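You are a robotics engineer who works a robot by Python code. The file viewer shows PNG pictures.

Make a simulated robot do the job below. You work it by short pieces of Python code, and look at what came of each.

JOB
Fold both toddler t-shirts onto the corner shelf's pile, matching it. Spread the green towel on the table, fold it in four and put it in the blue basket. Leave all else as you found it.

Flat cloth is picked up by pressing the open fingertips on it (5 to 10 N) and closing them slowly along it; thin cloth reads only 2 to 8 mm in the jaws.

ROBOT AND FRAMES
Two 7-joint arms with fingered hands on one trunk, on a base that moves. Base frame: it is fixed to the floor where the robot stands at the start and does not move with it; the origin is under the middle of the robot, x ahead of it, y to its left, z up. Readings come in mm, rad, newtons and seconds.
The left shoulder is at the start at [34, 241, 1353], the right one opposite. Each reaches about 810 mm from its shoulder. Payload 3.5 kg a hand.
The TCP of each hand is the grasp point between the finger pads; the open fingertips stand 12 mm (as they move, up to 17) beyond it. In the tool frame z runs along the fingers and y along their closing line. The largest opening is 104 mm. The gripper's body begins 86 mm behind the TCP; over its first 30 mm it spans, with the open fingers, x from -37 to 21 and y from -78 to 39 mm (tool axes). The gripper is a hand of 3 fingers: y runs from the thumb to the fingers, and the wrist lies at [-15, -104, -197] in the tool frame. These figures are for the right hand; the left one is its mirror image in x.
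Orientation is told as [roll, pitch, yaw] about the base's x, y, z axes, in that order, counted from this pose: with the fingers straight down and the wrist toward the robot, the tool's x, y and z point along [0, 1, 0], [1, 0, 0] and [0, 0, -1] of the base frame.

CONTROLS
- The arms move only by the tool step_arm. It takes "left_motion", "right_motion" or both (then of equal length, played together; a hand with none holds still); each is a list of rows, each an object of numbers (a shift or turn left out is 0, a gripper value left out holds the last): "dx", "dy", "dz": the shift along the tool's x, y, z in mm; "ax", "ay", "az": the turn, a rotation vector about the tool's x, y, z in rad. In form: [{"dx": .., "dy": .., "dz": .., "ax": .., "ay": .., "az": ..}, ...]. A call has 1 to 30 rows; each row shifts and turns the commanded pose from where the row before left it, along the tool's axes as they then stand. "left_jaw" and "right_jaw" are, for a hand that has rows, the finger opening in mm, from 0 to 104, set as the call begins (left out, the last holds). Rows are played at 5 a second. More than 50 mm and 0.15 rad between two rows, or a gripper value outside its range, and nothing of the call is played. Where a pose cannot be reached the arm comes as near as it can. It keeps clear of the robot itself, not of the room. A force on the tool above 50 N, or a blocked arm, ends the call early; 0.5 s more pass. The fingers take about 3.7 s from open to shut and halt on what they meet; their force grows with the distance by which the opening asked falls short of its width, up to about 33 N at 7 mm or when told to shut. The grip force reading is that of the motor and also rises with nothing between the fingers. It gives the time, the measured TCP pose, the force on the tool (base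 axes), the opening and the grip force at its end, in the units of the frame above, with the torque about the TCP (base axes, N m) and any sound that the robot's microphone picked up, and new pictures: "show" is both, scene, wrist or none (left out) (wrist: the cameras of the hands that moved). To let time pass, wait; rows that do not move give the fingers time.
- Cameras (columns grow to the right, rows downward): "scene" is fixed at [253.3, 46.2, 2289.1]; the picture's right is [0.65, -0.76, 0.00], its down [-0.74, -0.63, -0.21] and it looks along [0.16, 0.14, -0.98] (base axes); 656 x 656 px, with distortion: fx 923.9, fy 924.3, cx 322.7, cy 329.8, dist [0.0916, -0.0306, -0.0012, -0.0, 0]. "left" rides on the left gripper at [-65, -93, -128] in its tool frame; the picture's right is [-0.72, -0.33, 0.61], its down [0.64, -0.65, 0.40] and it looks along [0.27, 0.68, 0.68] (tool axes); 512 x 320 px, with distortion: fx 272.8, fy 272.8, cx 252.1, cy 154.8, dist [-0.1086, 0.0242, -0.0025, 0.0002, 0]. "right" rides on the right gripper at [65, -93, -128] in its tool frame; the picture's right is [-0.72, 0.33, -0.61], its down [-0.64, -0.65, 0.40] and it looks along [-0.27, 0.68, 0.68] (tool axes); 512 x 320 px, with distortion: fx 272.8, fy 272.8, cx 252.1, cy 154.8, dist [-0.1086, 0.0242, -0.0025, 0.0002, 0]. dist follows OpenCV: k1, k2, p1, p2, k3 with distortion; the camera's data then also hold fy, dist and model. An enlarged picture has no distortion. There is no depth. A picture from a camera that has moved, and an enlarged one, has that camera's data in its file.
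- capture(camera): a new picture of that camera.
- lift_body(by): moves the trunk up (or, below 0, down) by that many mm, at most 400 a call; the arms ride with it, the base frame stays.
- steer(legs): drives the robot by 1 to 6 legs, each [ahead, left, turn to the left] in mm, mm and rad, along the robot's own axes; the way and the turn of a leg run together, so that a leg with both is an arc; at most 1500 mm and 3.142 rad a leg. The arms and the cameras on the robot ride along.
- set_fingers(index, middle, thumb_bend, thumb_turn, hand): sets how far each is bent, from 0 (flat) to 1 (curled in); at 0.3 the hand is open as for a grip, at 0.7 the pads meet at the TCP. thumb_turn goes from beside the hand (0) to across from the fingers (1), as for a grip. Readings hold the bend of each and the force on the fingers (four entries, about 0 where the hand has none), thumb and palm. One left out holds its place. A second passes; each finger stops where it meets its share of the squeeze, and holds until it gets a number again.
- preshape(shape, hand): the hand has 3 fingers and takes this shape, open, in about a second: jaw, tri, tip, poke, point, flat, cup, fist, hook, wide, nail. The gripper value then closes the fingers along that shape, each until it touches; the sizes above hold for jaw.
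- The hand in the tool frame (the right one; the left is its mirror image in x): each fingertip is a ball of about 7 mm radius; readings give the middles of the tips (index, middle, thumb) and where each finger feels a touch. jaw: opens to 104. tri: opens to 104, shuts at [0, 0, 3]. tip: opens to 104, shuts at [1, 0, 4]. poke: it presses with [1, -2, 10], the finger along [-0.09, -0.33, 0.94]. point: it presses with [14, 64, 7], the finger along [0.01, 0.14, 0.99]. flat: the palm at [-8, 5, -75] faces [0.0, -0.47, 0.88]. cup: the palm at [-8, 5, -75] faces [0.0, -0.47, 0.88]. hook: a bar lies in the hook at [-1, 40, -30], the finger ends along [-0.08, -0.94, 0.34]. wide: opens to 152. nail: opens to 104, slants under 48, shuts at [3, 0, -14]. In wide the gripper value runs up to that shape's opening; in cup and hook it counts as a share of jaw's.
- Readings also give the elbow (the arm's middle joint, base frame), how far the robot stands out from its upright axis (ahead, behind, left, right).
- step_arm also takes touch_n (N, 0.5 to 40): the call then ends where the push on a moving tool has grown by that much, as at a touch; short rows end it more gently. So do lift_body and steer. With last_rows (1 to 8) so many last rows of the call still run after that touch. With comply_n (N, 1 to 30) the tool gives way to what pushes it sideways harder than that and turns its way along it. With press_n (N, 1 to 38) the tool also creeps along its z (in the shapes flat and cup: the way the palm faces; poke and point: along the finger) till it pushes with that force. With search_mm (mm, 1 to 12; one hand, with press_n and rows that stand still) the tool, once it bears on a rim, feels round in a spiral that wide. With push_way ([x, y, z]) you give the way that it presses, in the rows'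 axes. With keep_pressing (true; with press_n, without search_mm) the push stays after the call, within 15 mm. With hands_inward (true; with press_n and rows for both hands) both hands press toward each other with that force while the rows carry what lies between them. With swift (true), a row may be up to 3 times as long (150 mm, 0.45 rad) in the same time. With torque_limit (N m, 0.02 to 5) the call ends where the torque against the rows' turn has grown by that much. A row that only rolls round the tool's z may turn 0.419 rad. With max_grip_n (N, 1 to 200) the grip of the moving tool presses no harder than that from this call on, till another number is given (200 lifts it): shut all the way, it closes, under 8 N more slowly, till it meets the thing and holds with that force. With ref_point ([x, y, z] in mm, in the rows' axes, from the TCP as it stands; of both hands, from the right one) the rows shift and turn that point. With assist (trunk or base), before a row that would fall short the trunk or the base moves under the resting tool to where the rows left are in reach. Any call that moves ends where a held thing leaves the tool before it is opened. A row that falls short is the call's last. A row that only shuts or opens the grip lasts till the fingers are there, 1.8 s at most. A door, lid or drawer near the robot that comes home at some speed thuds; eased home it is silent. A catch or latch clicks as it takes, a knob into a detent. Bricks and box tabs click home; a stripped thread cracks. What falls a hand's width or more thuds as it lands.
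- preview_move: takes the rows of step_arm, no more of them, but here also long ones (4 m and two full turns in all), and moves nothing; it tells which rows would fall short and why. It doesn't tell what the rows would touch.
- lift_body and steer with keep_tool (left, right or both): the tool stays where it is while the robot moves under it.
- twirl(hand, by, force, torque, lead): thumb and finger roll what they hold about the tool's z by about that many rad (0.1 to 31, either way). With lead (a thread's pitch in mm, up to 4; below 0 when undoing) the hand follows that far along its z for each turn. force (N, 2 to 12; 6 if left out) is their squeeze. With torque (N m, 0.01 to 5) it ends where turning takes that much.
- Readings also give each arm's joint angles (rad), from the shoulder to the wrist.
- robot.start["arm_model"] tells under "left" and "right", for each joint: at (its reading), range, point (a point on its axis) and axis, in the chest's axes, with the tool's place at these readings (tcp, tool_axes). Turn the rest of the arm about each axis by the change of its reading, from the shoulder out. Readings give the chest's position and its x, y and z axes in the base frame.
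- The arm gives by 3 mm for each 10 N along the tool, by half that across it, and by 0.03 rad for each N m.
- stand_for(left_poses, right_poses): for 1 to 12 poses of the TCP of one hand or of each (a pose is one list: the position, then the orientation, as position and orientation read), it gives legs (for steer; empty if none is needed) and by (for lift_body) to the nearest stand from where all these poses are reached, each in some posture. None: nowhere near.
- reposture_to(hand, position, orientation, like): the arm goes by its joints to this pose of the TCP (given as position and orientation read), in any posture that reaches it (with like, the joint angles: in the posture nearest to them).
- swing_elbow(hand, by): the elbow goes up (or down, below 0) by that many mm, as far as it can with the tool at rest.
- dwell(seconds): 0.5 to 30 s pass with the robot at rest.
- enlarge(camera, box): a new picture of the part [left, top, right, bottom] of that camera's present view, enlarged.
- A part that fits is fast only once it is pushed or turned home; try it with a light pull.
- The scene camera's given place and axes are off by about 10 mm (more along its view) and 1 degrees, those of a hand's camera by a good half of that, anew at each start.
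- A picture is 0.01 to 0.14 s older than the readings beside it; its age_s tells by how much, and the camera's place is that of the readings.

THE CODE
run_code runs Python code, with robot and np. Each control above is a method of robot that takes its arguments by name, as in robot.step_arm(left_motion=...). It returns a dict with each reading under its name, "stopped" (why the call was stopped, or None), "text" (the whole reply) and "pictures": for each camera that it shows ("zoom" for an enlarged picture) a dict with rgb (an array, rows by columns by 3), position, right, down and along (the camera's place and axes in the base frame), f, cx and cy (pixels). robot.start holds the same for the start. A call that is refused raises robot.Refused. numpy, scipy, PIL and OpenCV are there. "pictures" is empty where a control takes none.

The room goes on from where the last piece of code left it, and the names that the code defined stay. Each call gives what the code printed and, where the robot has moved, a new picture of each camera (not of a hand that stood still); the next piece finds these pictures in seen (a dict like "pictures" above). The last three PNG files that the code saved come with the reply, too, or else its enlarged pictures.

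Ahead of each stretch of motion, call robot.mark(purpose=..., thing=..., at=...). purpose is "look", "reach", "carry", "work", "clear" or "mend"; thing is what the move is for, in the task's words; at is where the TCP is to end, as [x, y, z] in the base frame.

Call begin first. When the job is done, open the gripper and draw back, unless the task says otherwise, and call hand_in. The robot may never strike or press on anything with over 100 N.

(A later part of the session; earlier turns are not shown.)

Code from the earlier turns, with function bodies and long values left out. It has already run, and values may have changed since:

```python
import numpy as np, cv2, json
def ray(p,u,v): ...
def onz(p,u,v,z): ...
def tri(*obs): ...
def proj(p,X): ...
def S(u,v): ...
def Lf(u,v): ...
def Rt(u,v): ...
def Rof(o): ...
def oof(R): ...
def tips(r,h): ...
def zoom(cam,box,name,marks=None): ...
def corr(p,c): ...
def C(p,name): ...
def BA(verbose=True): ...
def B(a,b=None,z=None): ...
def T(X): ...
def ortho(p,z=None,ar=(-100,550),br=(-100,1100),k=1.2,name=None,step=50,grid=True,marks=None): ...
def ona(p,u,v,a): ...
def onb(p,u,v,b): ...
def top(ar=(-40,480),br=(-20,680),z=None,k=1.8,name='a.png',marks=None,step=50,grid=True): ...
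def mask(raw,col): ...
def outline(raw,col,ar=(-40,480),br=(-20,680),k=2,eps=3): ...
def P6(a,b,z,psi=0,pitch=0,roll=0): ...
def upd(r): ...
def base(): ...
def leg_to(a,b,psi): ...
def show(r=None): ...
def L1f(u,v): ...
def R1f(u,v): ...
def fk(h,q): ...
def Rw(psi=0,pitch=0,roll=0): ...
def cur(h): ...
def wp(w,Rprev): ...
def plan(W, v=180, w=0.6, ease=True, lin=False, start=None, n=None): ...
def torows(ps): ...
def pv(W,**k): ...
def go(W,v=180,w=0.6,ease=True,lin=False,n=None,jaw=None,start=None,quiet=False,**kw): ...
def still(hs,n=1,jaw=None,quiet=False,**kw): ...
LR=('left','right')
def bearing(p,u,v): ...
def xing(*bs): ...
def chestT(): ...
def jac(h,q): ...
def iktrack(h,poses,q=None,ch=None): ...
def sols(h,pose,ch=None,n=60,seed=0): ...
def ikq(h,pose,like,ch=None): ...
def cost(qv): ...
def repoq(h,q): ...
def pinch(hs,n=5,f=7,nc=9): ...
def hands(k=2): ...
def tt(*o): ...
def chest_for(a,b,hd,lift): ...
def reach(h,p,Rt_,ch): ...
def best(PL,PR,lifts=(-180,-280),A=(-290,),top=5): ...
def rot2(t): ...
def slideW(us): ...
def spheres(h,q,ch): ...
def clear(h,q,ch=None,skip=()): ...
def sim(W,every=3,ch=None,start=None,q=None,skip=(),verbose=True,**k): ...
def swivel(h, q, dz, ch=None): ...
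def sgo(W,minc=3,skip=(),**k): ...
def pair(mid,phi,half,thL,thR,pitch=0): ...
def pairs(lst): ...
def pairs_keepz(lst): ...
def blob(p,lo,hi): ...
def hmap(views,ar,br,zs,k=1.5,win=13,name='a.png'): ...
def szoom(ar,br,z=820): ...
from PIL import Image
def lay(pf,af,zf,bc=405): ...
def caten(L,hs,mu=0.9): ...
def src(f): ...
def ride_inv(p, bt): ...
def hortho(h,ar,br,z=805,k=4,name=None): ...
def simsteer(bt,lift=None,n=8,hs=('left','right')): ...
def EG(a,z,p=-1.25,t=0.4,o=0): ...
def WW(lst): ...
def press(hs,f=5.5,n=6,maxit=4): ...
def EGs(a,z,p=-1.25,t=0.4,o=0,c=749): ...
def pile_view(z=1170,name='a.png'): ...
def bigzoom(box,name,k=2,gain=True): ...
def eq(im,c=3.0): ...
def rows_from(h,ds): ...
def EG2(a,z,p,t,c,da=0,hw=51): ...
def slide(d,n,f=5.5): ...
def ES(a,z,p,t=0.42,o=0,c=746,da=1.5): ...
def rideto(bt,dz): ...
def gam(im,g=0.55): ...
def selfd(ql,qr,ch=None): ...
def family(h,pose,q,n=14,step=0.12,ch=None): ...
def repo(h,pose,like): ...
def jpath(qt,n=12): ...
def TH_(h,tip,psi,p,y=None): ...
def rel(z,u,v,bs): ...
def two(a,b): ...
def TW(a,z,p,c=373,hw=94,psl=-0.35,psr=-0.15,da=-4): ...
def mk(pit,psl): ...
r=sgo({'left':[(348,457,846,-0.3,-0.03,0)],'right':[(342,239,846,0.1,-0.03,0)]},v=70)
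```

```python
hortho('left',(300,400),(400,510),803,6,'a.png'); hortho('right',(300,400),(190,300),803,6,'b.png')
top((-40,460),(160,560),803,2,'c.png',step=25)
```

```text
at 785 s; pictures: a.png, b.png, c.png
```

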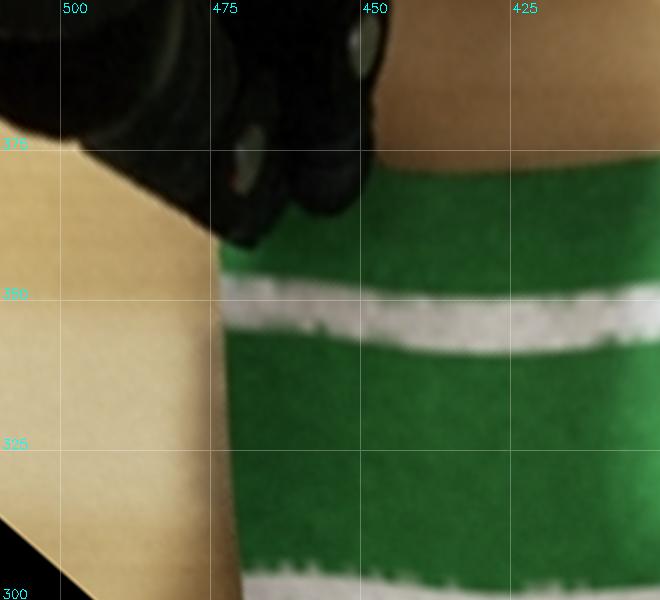

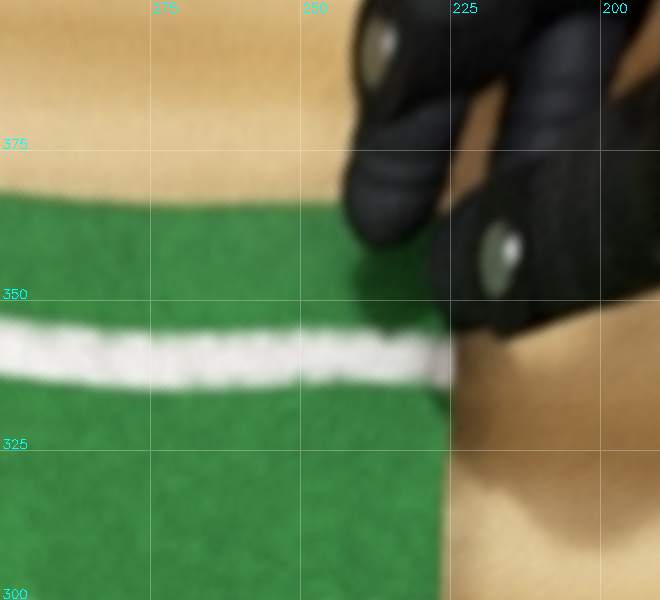

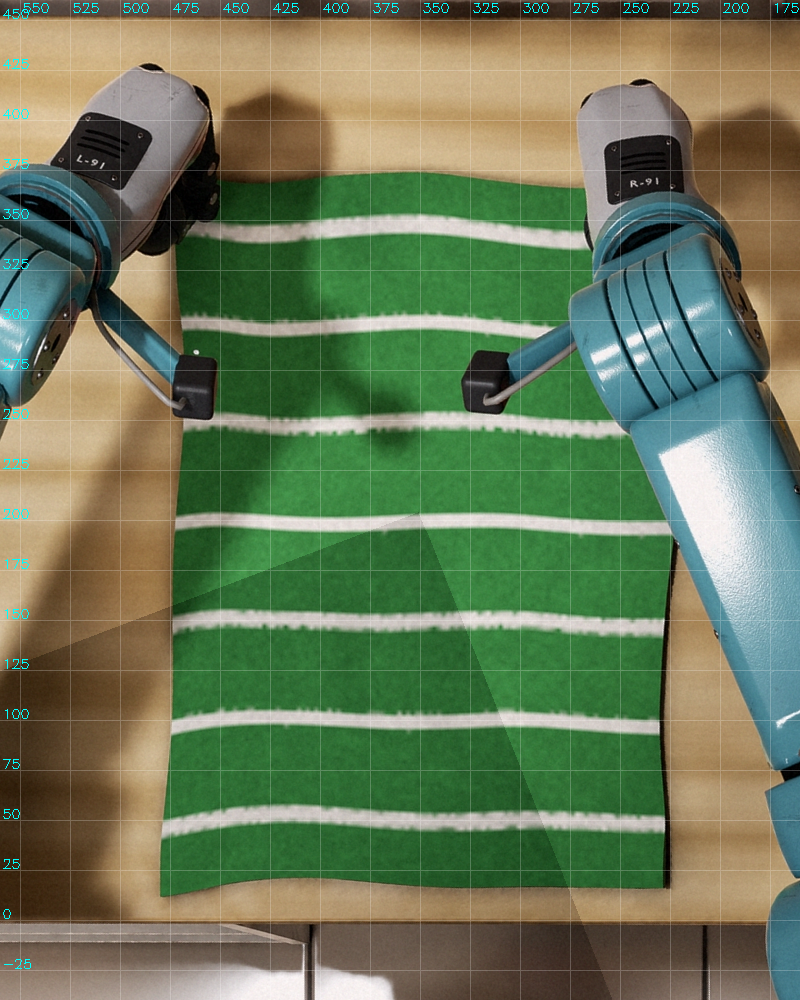

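```python
robot.mark(purpose='mend',thing='green towel',at=list(B(338,445,812)))
r=sgo({'left':[(339,446,830,-0.58,0,0),(338,445,819,-0.6,0,0)],'right':[(333,250,830,0.48,0,0),(332,251,819,0.5,0,0)]},n=8,jaw=38)
for h in LR: print(h,np.array([T(x) for x in tips(r,h)]).round(0))
r=pinch(LR,n=4,nc=10)
hands()
```

```text
left min clearance (49, 'fing', 'wall') row 0 of 8 max err 0 end q [ 1.12  0.05 -0.77  0.64  0.82 -0.85 -0.28] elb [  -1.  604. 1064.]
right min clearance (55, 'fing', 'wall') row 0 of 8 max err 0 end q [ 1.    0.11 -0.59  0.83  0.63 -0.95 -0.2 ] elb [ -20.  109. 1037.]
t 786.8 stop: None base [-330.588  369.776   -0.003] chest [-287.  368. 1214.]
  left [337.5 444.9 819.2] rpy [ 0.002 -0.002 -0.598] F [-0.6  0.5  0.9] gap 37.2 grip 0.1 elb [  -2.  605. 1062.] q [ 1.11  0.06 -0.76  0.66  0.81 -0.86 -0.27]
  right [332.4 250.8 819.4] rpy [-0.002  0.002  0.5  ] F [ 0.7  0.3 -1.1] gap 35.8 grip 0.0 elb [ -19.  109. 1038.] q [ 1.    0.11 -0.59  0.83  0.63 -0.95 -0.2 ]
left [[355. 425. 815.]
 [365. 439. 815.]
 [315. 461. 816.]]
right [[352. 269. 816.]
 [360. 253. 815.]
 [309. 238. 816.]]
pressed [(813.5, 7.3), (813.2, 7.3)]
t 793.6 stop: None base [-330.683  369.809   -0.003] chest [-288.  368. 1214.]
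  left [337.6 440.6 813.1] rpy [-0.003 -0.01  -0.6  ] F [-1.1 -4.4  6.7] gap 1.6 grip 32.9 elb [  -2.  597. 1064.] q [ 1.12  0.03 -0.76  0.59  0.83 -0.82 -0.31]
  right [333.1 252.2 813.5] rpy [-0.002 -0.007  0.5  ] F [-0.   1.5  8. ] gap 0.0 grip 33.2 elb [ -19.  113. 1038.] q [ 1.    0.1  -0.58  0.79  0.63 -0.92 -0.22]
left [[-6.1, 6.8, 2.9], [12.5, 6.0, 2.4], [-0.6, 3.7, -1.5]]
right [[6.4, 9.2, 2.8], [-10.2, 7.5, 5.4], [2.6, -7.2, 2.7]]
at 794 s; pictures: scene, right, left, h.png
```

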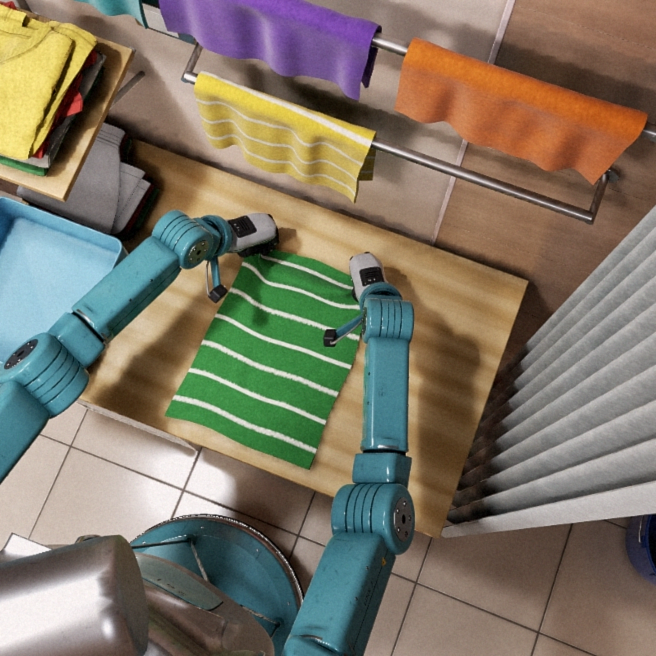

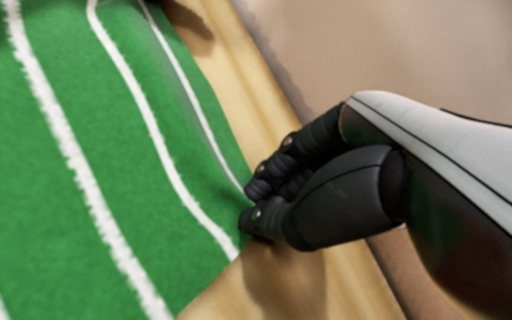

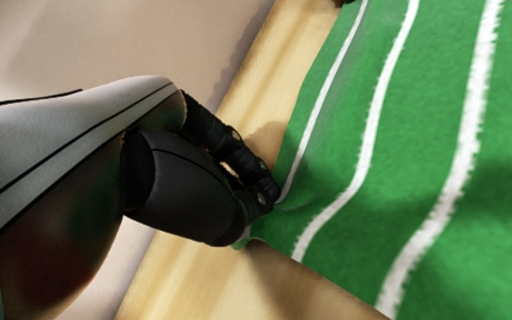

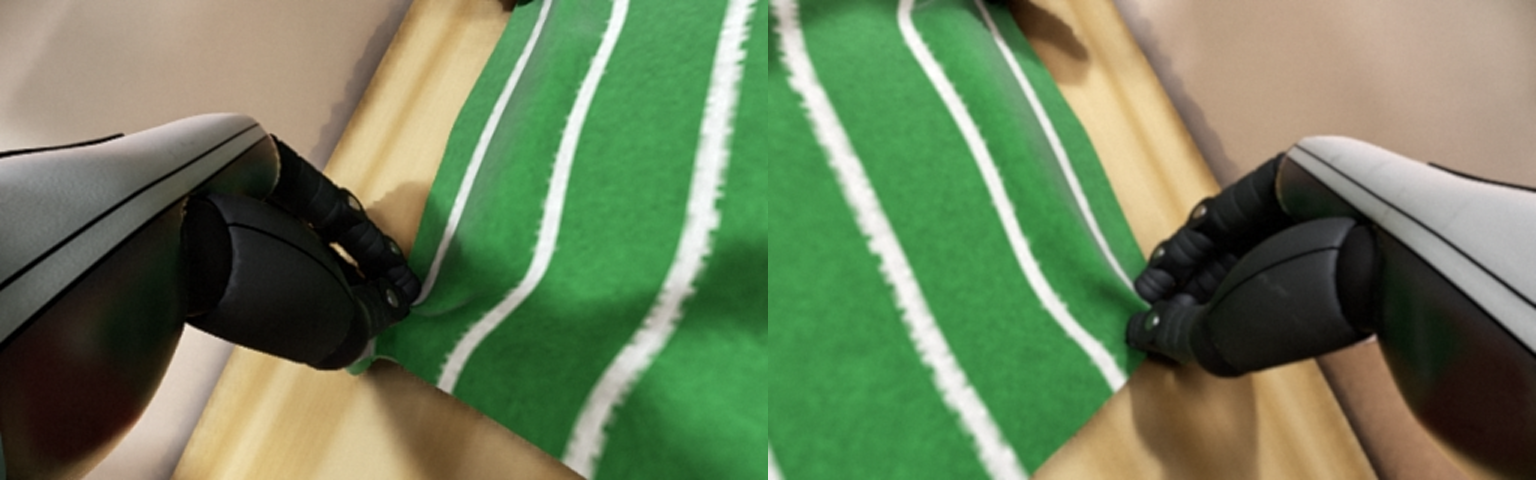

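```python
robot.mark(purpose='work',thing='green towel',at=list(B(60,450,825)))
r=sgo({'left':[(335,443,842,-0.58,-0.03,0)],'right':[(330,251,842,0.48,-0.03,0)]},v=60)
print(r['left_fingertips'],r['right_fingertips'])
hands()
```

```text
left min clearance (63, 'fing', 'wall') row 0 of 4 max err 0 end q [ 1.08  0.11 -0.77  0.82  0.77 -0.91 -0.17] elb [  -8.  620. 1055.]
right min clearance (66, 'fing', 'wall') row 0 of 4 max err 0 end q [ 0.98  0.14 -0.58  0.96  0.6  -1.   -0.13] elb [ -27.   99. 1032.]
t 794.8 stop: None base [-330.588  369.776   -0.003] chest [-287.  368. 1214.]
  left [334.4 445.  837.5] rpy [-0.    -0.017 -0.579] F [-0.8 -3.  -0.3] gap 1.3 grip 32.8 elb [  -7.  620. 1054.] q [ 1.08  0.11 -0.76  0.81  0.76 -0.92 -0.18]
  right [328.6 251.8 836.2] rpy [ 0.005 -0.023  0.479] F [ 0.9  3.3 -1. ] gap 0.0 grip 33.0 elb [ -27.  100. 1030.] q [ 0.97  0.14 -0.58  0.96  0.6  -1.   -0.13]
[[-5.7, 5.0, 3.3], [13.1, 4.3, 1.9], [0.9, 3.6, -2.4]] [[6.4, 9.2, 2.8], [-10.2, 7.5, 5.4], [2.6, -7.2, 2.7]]
at 795 s; pictures: scene, right, left, h.png
```

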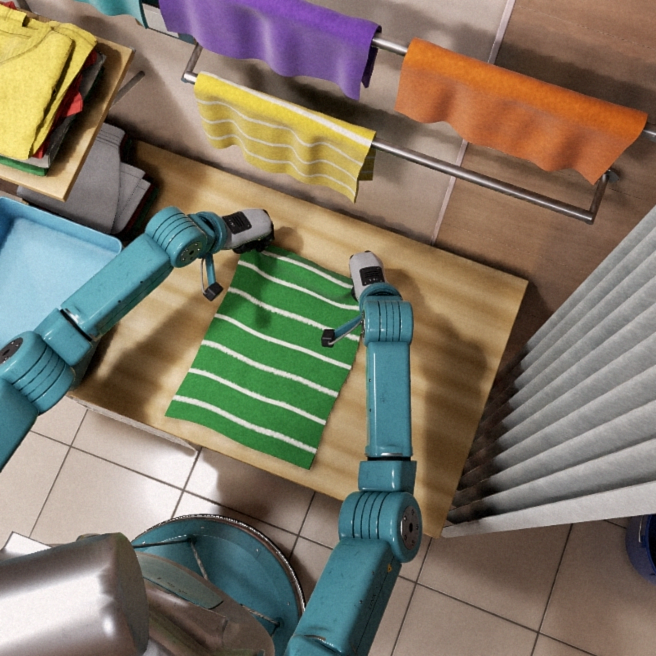

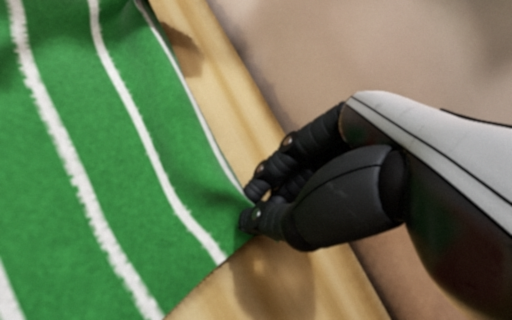

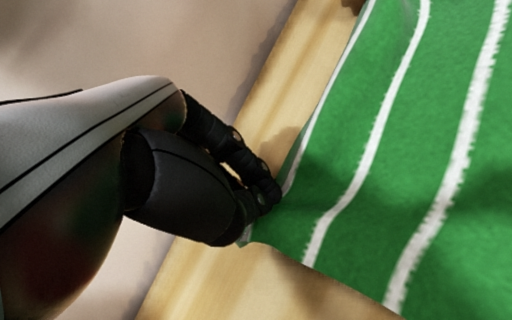

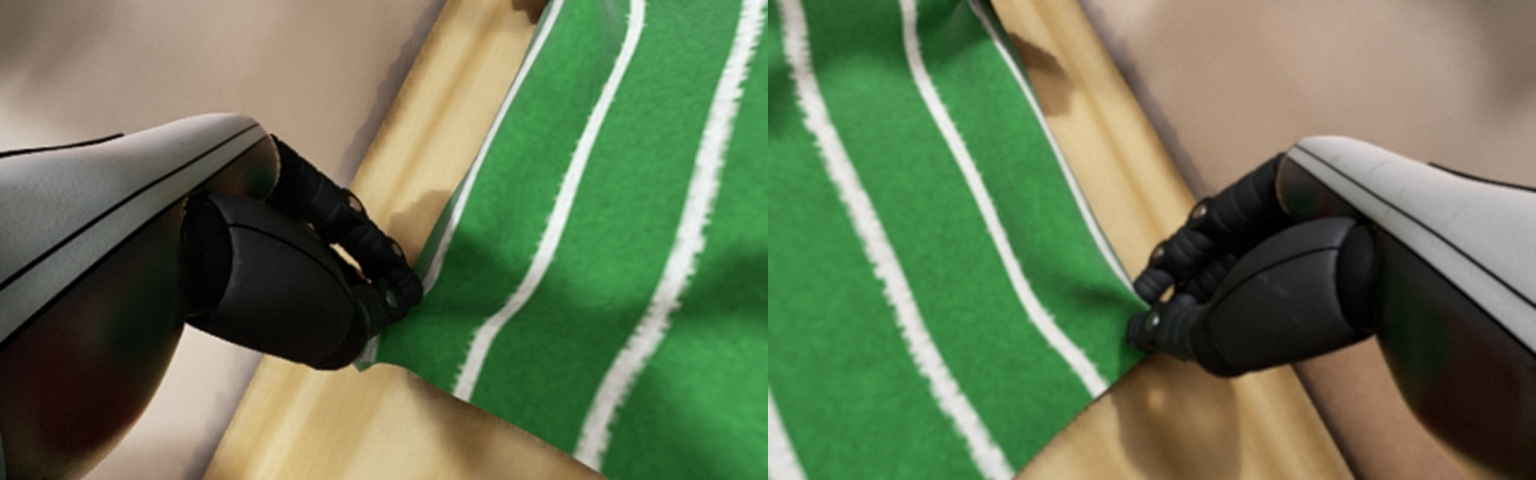

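```python
def FW(a,z,p,c=349,hw=92,sl=-0.55,sr=0.42,da=1): return (a+da,c+hw,z,sl,p,0),(a-da,c-hw,z,sr,p,0)
W=WW([FW(305,885,-0.12,sl=-0.52,sr=0.35),FW(250,918,-0.35,sl=-0.48,sr=0.28),FW(185,920,-0.6,c=350,sl=-0.45,sr=0.25),FW(130,890,-0.8,c=351,sl=-0.45,sr=0.25),FW(103,858,-0.88,c=352,sl=-0.45,sr=0.25)])
r=sgo(W,v=120)
top((-40,400),(160,560),805,2,'c.png',step=25)
hands()
```

```text
left min clearance (40, 'fore', 'basket') row 7 of 14 max err 0 end q [-0.2   0.28 -0.42  2.01 -0.45 -0.08  0.57] elb [-334.  682.  925.]
right min clearance (66, 'wrist', 'table') row 14 of 14 max err 0 end q [-0.32  0.09 -0.29  2.04 -0.72 -0.08  0.68] elb [-372.  108.  927.]
t 798.0 stop: None base [-330.588  369.776   -0.003] chest [-287.  368. 1214.]
  left [104.9 447.2 856.2] rpy [ 0.009 -0.88  -0.46 ] F [-5.9 -2.3 -0.7] gap 1.1 grip 33.1 elb [-333.  684.  926.] q [-0.2   0.29 -0.41  2.   -0.38 -0.07  0.5 ]
  right [102.3 257.8 857. ] rpy [-0.007 -0.88   0.259] F [ 0.2 -0.5  0.8] gap 0.0 grip 32.9 elb [-372.  108.  928.] q [-0.32  0.09 -0.28  2.04 -0.63 -0.07  0.59]
at 798 s; pictures: scene, right, left, c.png, h.png
```

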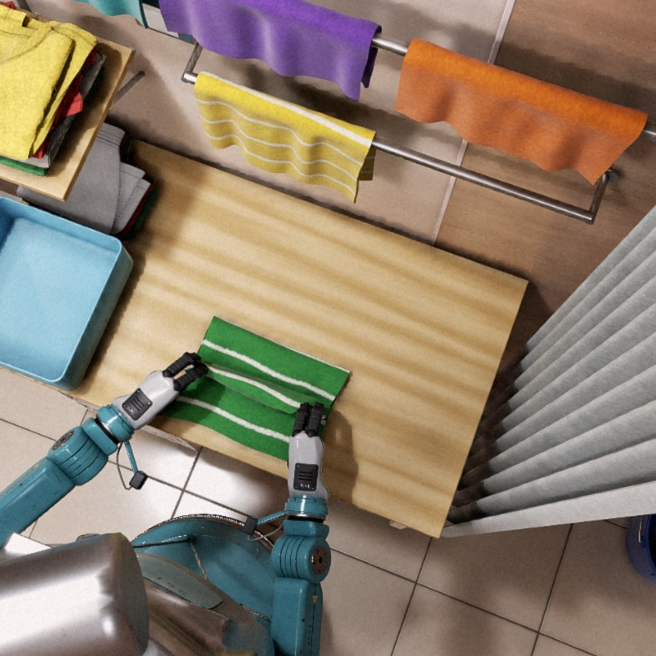

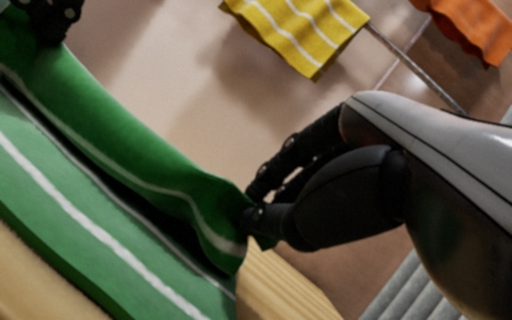

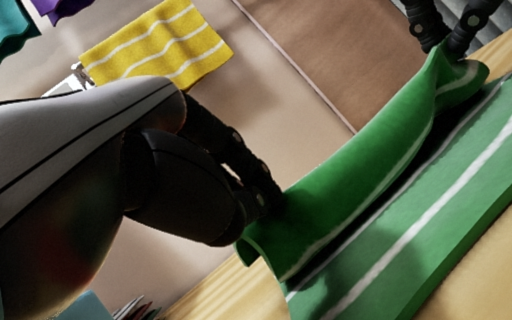

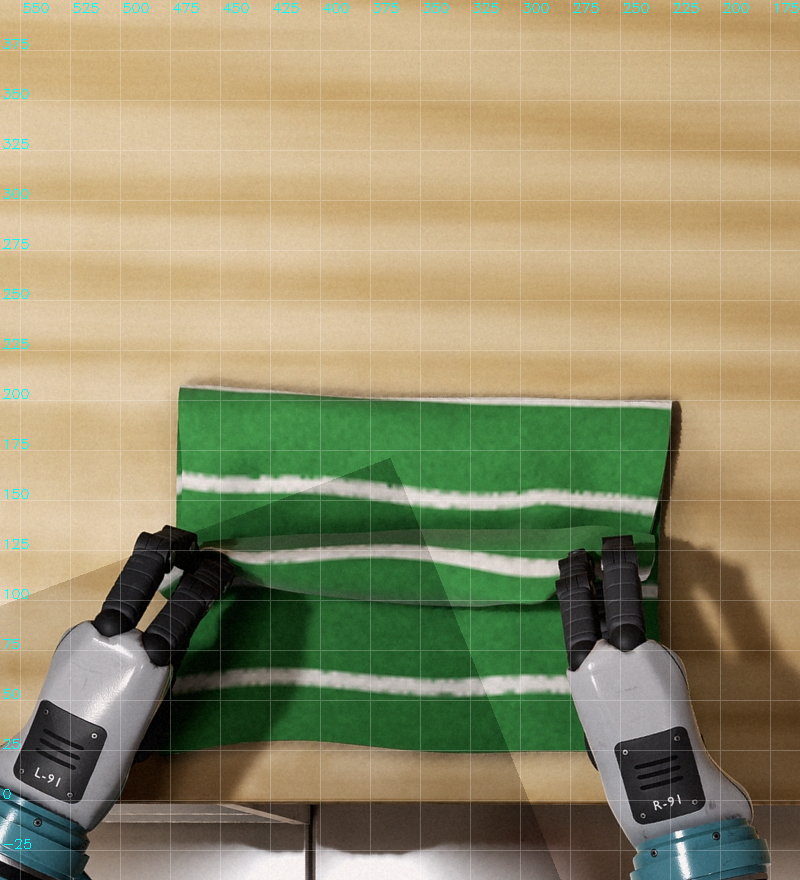

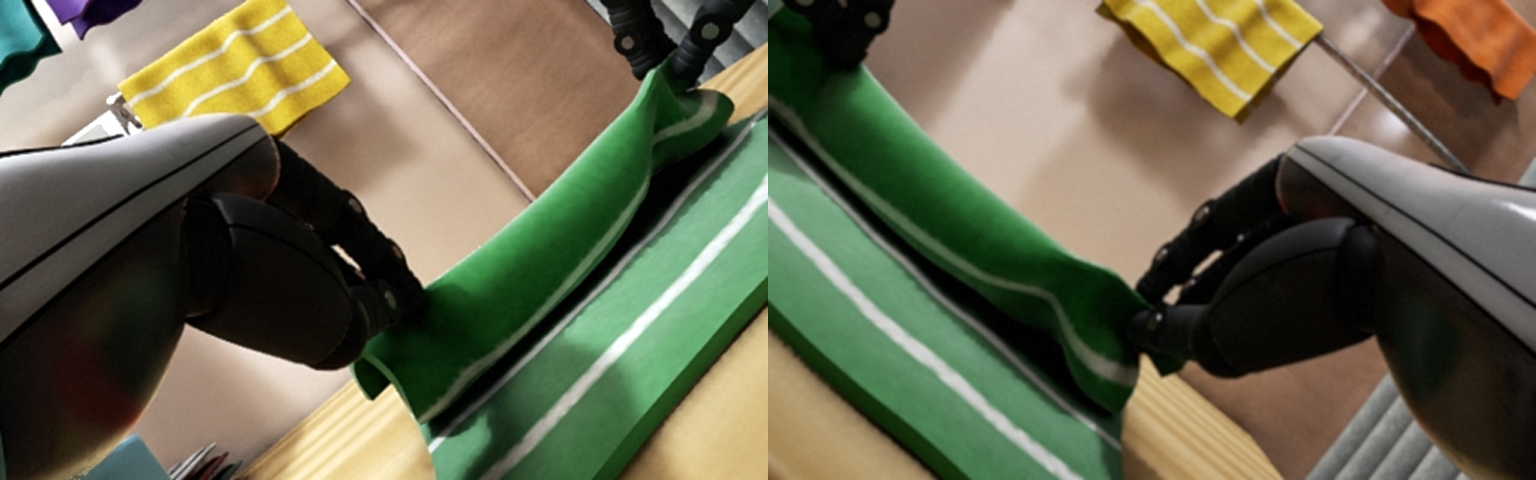

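```python
W=WW([FW(92,854,-1.1,c=352,sl=-0.42,sr=0.25,da=2),FW(82,850,-1.3,c=352,sl=-0.4,sr=0.25,da=2)])
r=sgo(W,v=60,w=0.45)
top((-40,260),(160,560),808,2.4,'c.png',step=25)
hands()
```

```text
left min clearance (15, 'hand', 'table') row 6 of 6 max err 0 end q [-0.28 -0.04 -0.17  1.62 -0.4   0.75  0.3 ] elb [-358.  592.  923.]
right min clearance (23, 'hand', 'table') row 6 of 6 max err 0 end q [-0.34 -0.22  0.01  1.64 -0.57  0.82  0.36] elb [-374.  194.  935.]
t 801.0 stop: stopped in row 6 (left hand): the held thing left the tool; the commanded pose is now the measured one base [-330.588  369.776   -0.003] chest [-287.  368. 1214.]
  left [ 83.6 444.4 850.2] rpy [ 0.009 -1.304 -0.408] F [-8.4 -4.  -1.4] gap 0.5 grip 32.9 elb [-358.  595.  923.] q [-0.28 -0.03 -0.18  1.61 -0.38  0.75  0.28]
  right [ 79.3 260.2 850.9] rpy [-0.009 -1.3    0.262] F [ 0.5 -0.4  0.3] gap 0.0 grip 33.4 elb [-348.   67.  925.] q [-0.24  0.24 -0.48  1.65  0.39  0.77 -0.36]
at 801 s; pictures: scene, right, left, c.png, h.png
```

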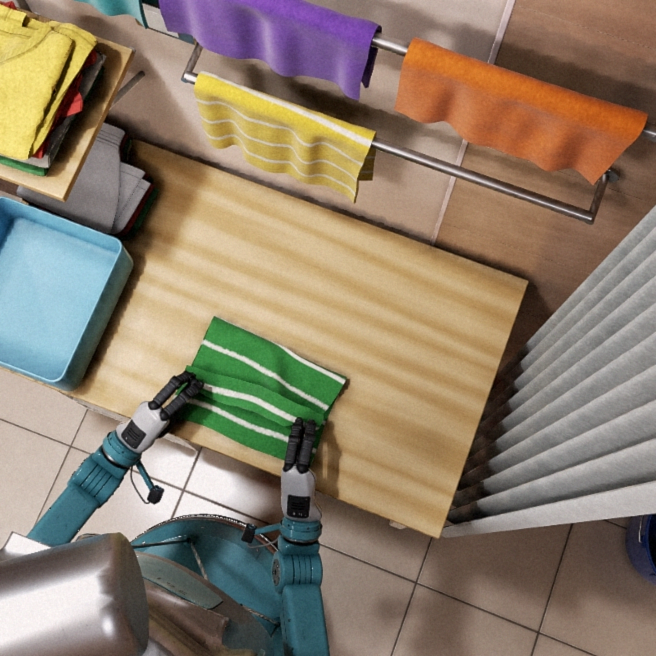

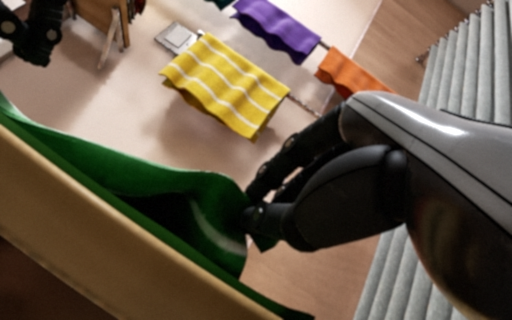

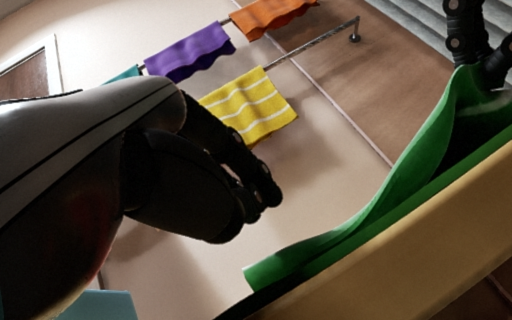

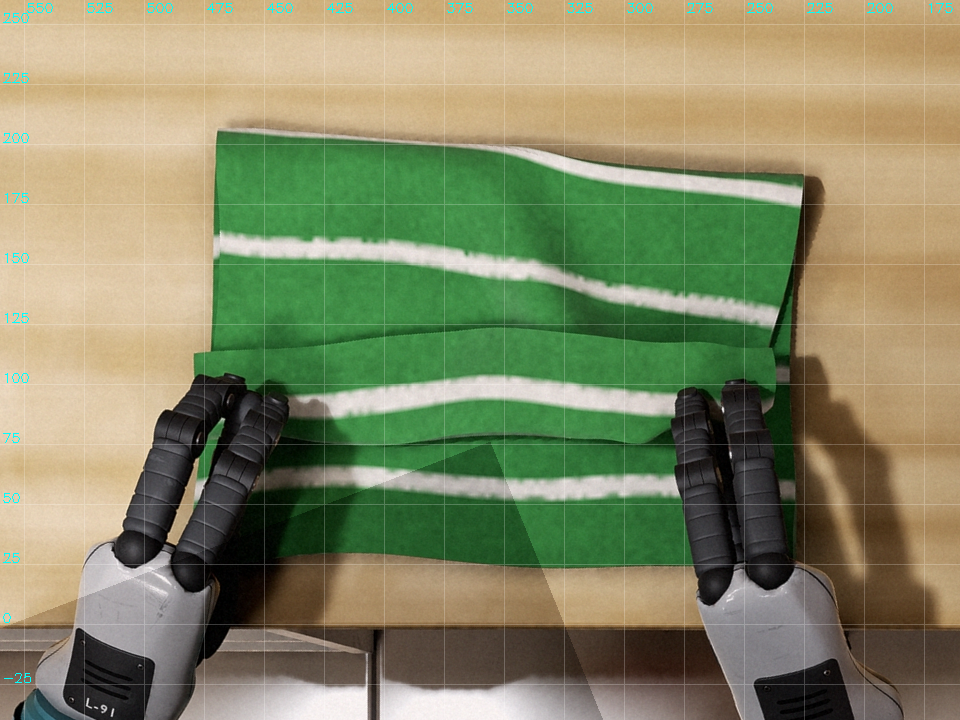

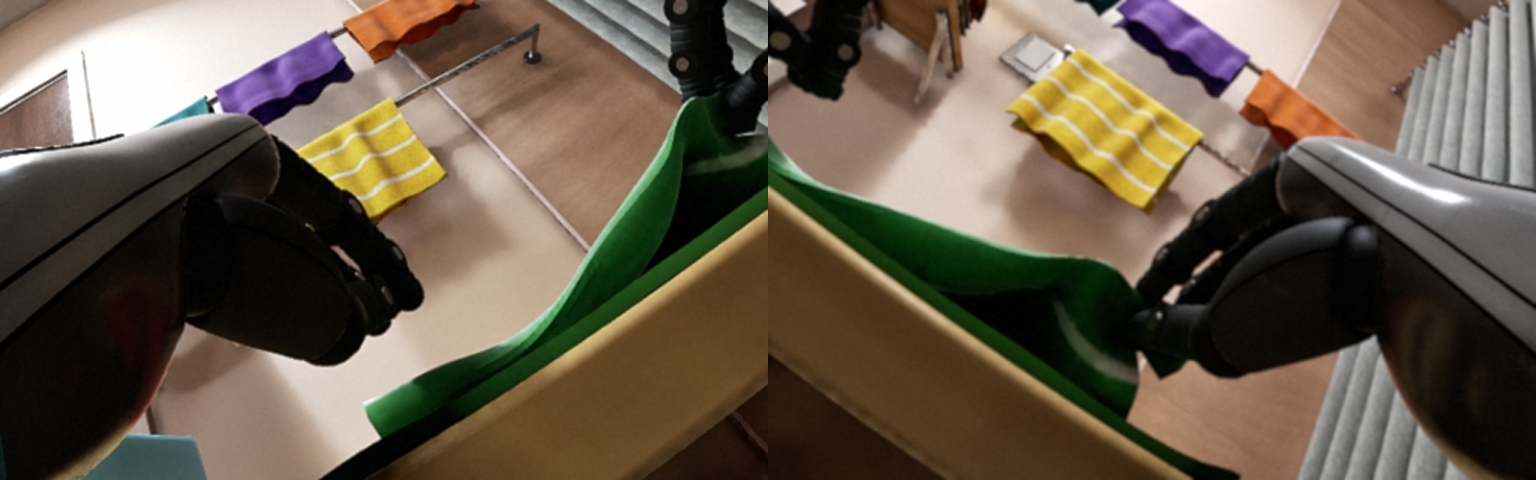

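```python
robot.mark(purpose='mend',thing='green towel',at=list(B(115,450,815)))
r=sgo({'left':[(100,448,866,-0.35,-0.75,0),(116,452,850,-0.2,0,0)],'right':[(104,256,850,0.25,-0.8,0),(106,254,830,0.25,-0.3,0)]},v=80,left_jaw=12)
top((-40,260),(160,560),808,2.4,'c.png',step=25)
hands()
```

```text
left min clearance (15, 'hand', 'table') row 0 of 13 max err 0 end q [ 0.29  0.1  -0.51  2.06 -0.04 -1.55  0.34] elb [-191.  625.  919.]
right min clearance (24, 'hand', 'table') row 0 of 13 max err 0 end q [-0.15 -0.4  -0.03  2.16  0.03 -1.   -0.52] elb [-315.  245.  936.]
t 804.8 stop: None base [-330.588  369.776   -0.003] chest [-287.  368. 1214.]
  left [116.1 452.4 849.4] rpy [-0.002  0.002 -0.199] F [-0.5  0.4  0.5] gap 10.8 grip 0.0 elb [-176.  651.  926.] q [ 0.35  0.2  -0.59  2.06  0.02 -1.54  0.46]
  right [105.7 254.  830.5] rpy [ 0.002 -0.304  0.248] F [-0.4  0.4 -0.9] gap 0.0 grip 33.2 elb [-284.   77.  913.] q [-0.02  0.21 -0.41  2.16 -0.09 -1.02  0.26]
at 805 s; pictures: scene, right, left, c.png, h.png
```

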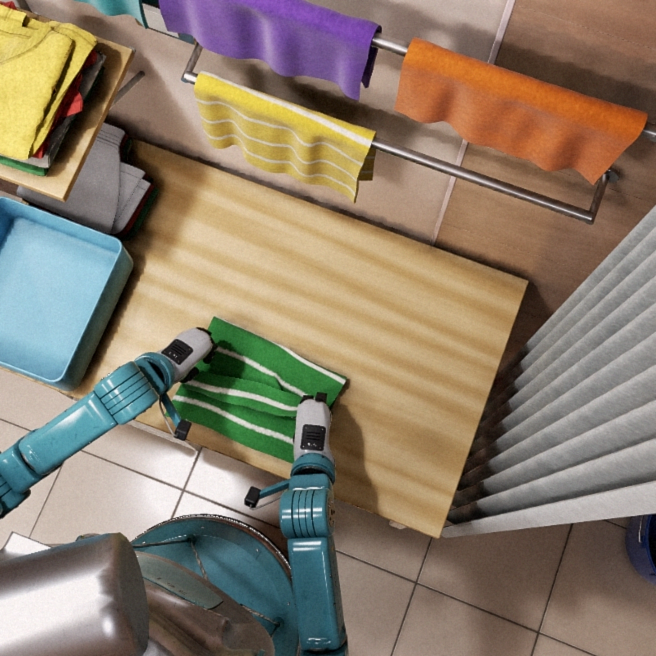

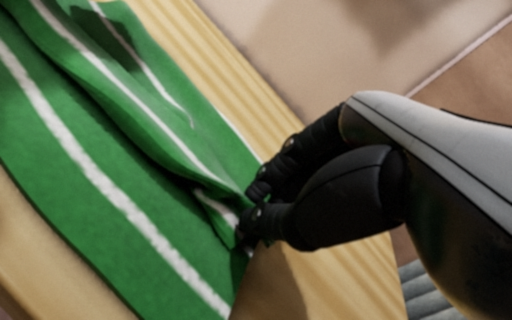

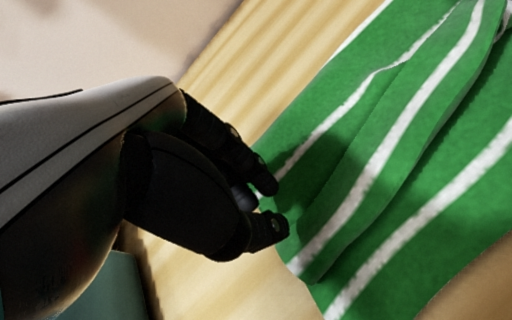

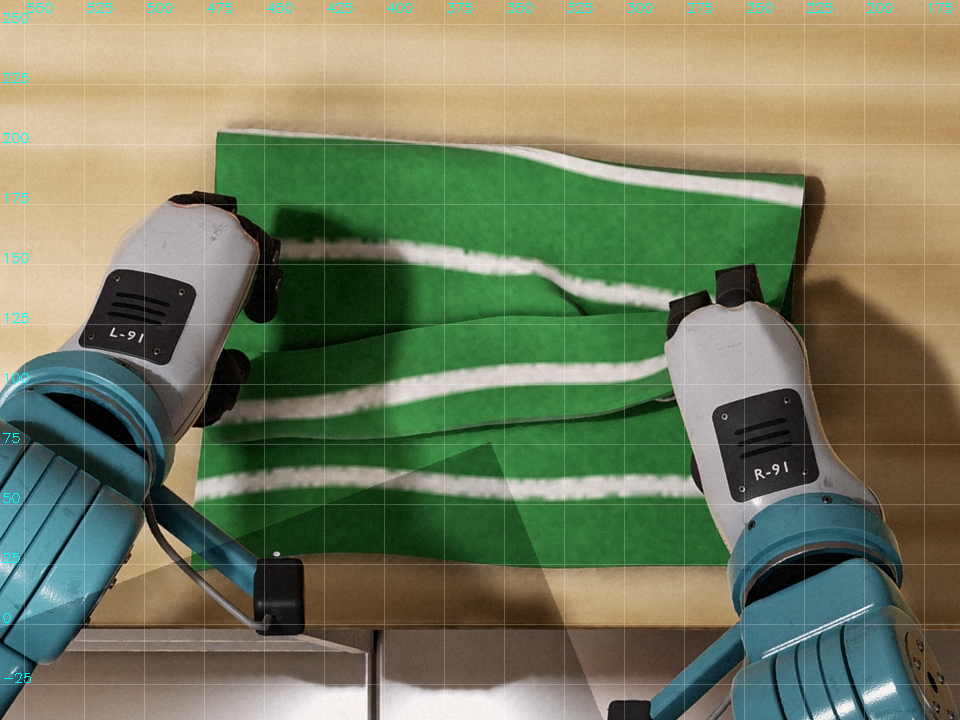

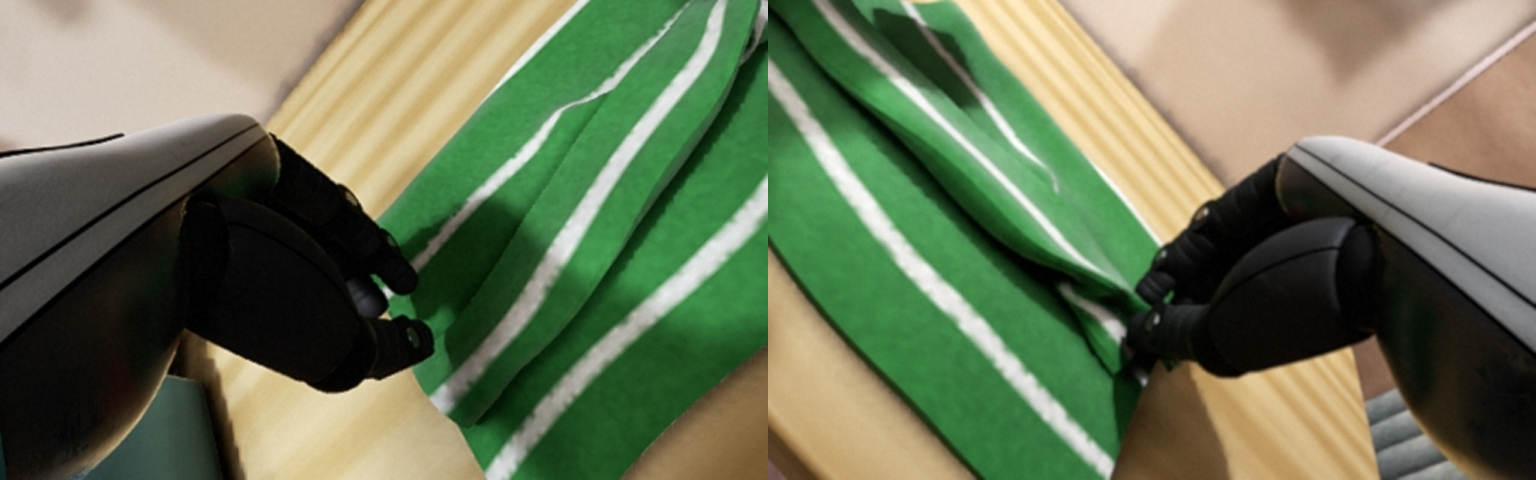

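```python
r=sgo({'left':[(116,449,826,-0.05,0,0)]},v=60,quiet=True)
r=press(('left',),f=4.5,n=4)
print(np.array([T(x) for x in tips(r,'left')]).round(0))
hortho('left',(20,180),(380,500),810,5,'a.png')
```

```text
left min clearance (64, 'fore', 'basket') row 0 of 3 max err 0 end q [ 0.3   0.14 -0.62  1.99 -0.13 -1.52  0.58] elb [-188.  635.  920.]
pressed [(820.4, 4.0)]
[[129. 443. 817.]
 [130. 458. 816.]
 [102. 449. 818.]]
at 808 s; pictures: scene, left, a.png
```

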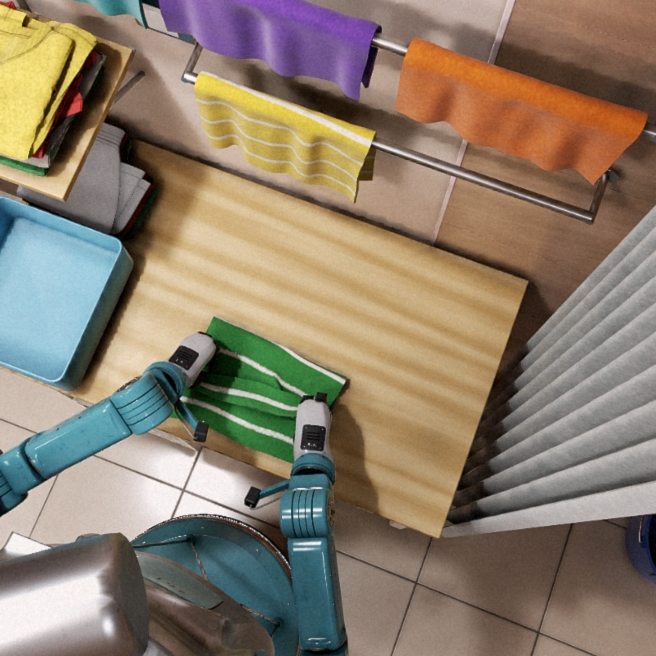

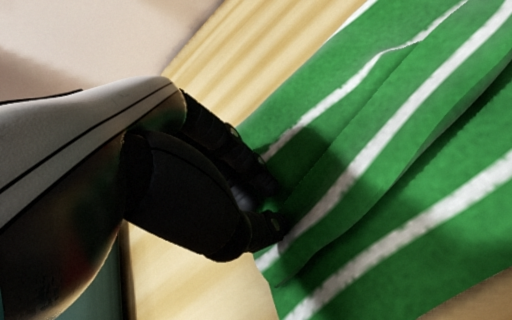

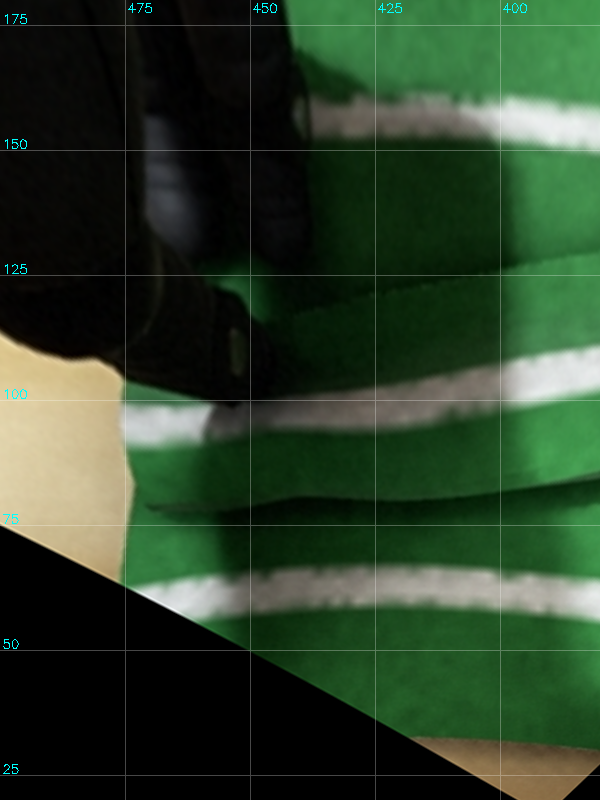

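```python
n=14
r=upd(robot.step_arm(left_motion=rows_from('left',[np.array((-39.5,1,0))/n]*n),left_jaw=90,press_n=4)); show()
print(np.array([T(x) for x in tips(r,'left')]).round(0))
hortho('left',(0,220),(330,500),810,4,'a.png')
top((-40,260),(160,560),808,2.4,'c.png',step=25)
```

```text
t 811.1 stop: None base [-330.588  369.776   -0.003] chest [-287.  368. 1214.]
  left [ 77.8 449.4 816.4] rpy [ 0.    -0.009 -0.052] F [ 2.  -0.1  3.8] gap 90.4 grip 0.0 elb [-206.  665.  920.] q [ 0.25  0.25 -0.73  2.1  -0.15 -1.53  0.72]
  right [105.8 253.8 830.4] rpy [ 0.002 -0.304  0.248] F [ 0.   0.4 -1. ] gap 0.0 grip 33.0 elb [-284.   77.  913.] q [-0.02  0.21 -0.41  2.16 -0.09 -1.02  0.26]
[[129. 440. 813.]
 [130. 458. 812.]
 [ 25. 452. 813.]]
at 811 s; pictures: scene, left, a.png, c.png
```

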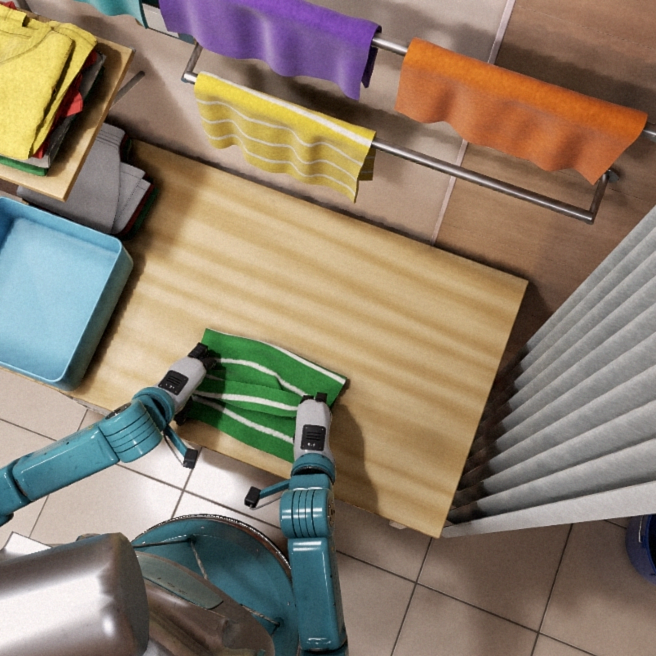

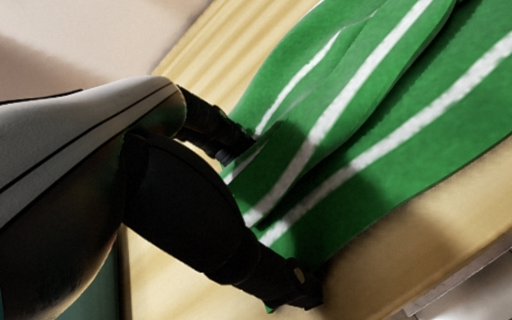

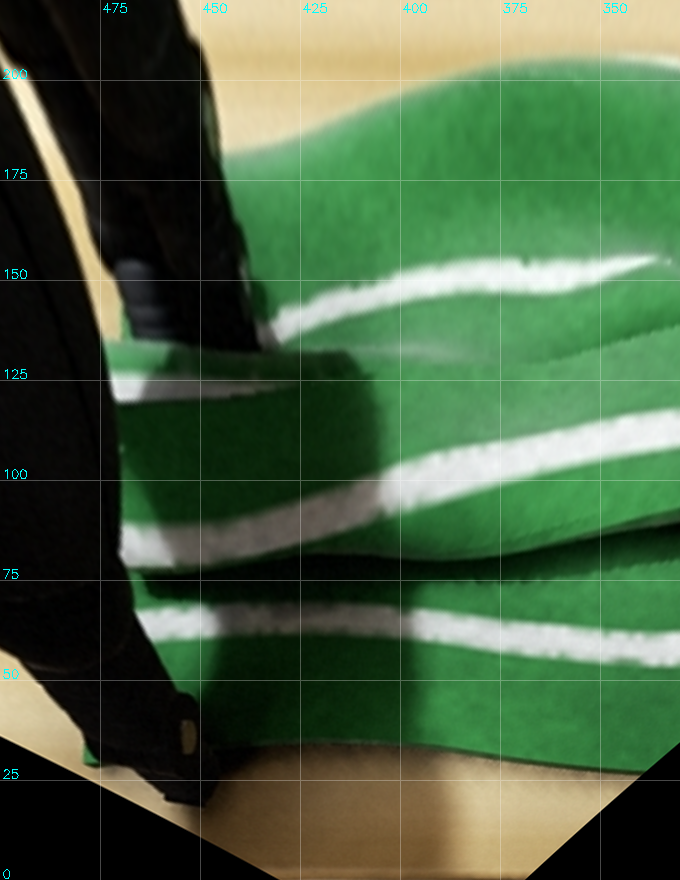

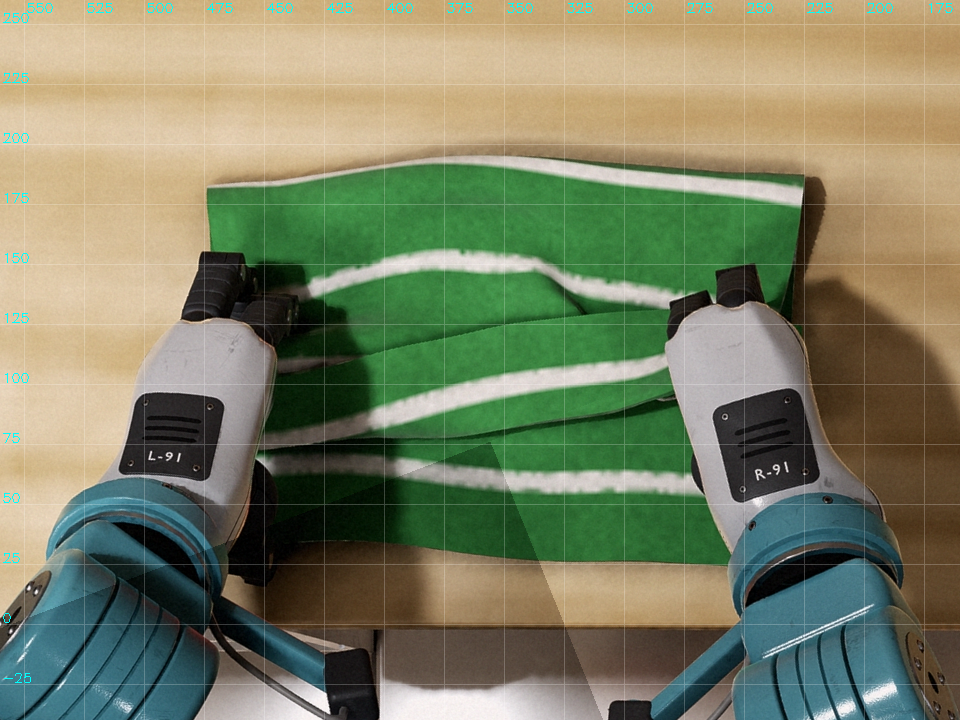

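```python
print(cur('left'),cur('right'),base())
```

```text
(array([ 77.761, 449.367, 816.4  ]), array([[ 0.052,  0.999,  0.009],
       [ 0.999, -0.052, -0.   ],
       [ 0.   ,  0.009, -1.   ]])) (array([105.762, 253.769, 830.4  ]), array([[-0.246,  0.925,  0.29 ],
       [ 0.969,  0.234,  0.075],
       [ 0.002,  0.299, -0.954]])) (np.float64(-330.58832202645317), np.float64(369.775893399954), -0.0030000000000000027)
at 811 s; pictures: none, as the robot has not moved
```

```python
_=top(ar=(-60,420),br=(150,560),z=808,k=2.2,name='a.png',step=25)
hands()
p=robot.capture(camera='scene')['pictures']['scene']; Image.fromarray(p['rgb']).resize((984,984)).save('s.png')
```

```text
at 811 s; pictures: a.png, h.png, s.png
```

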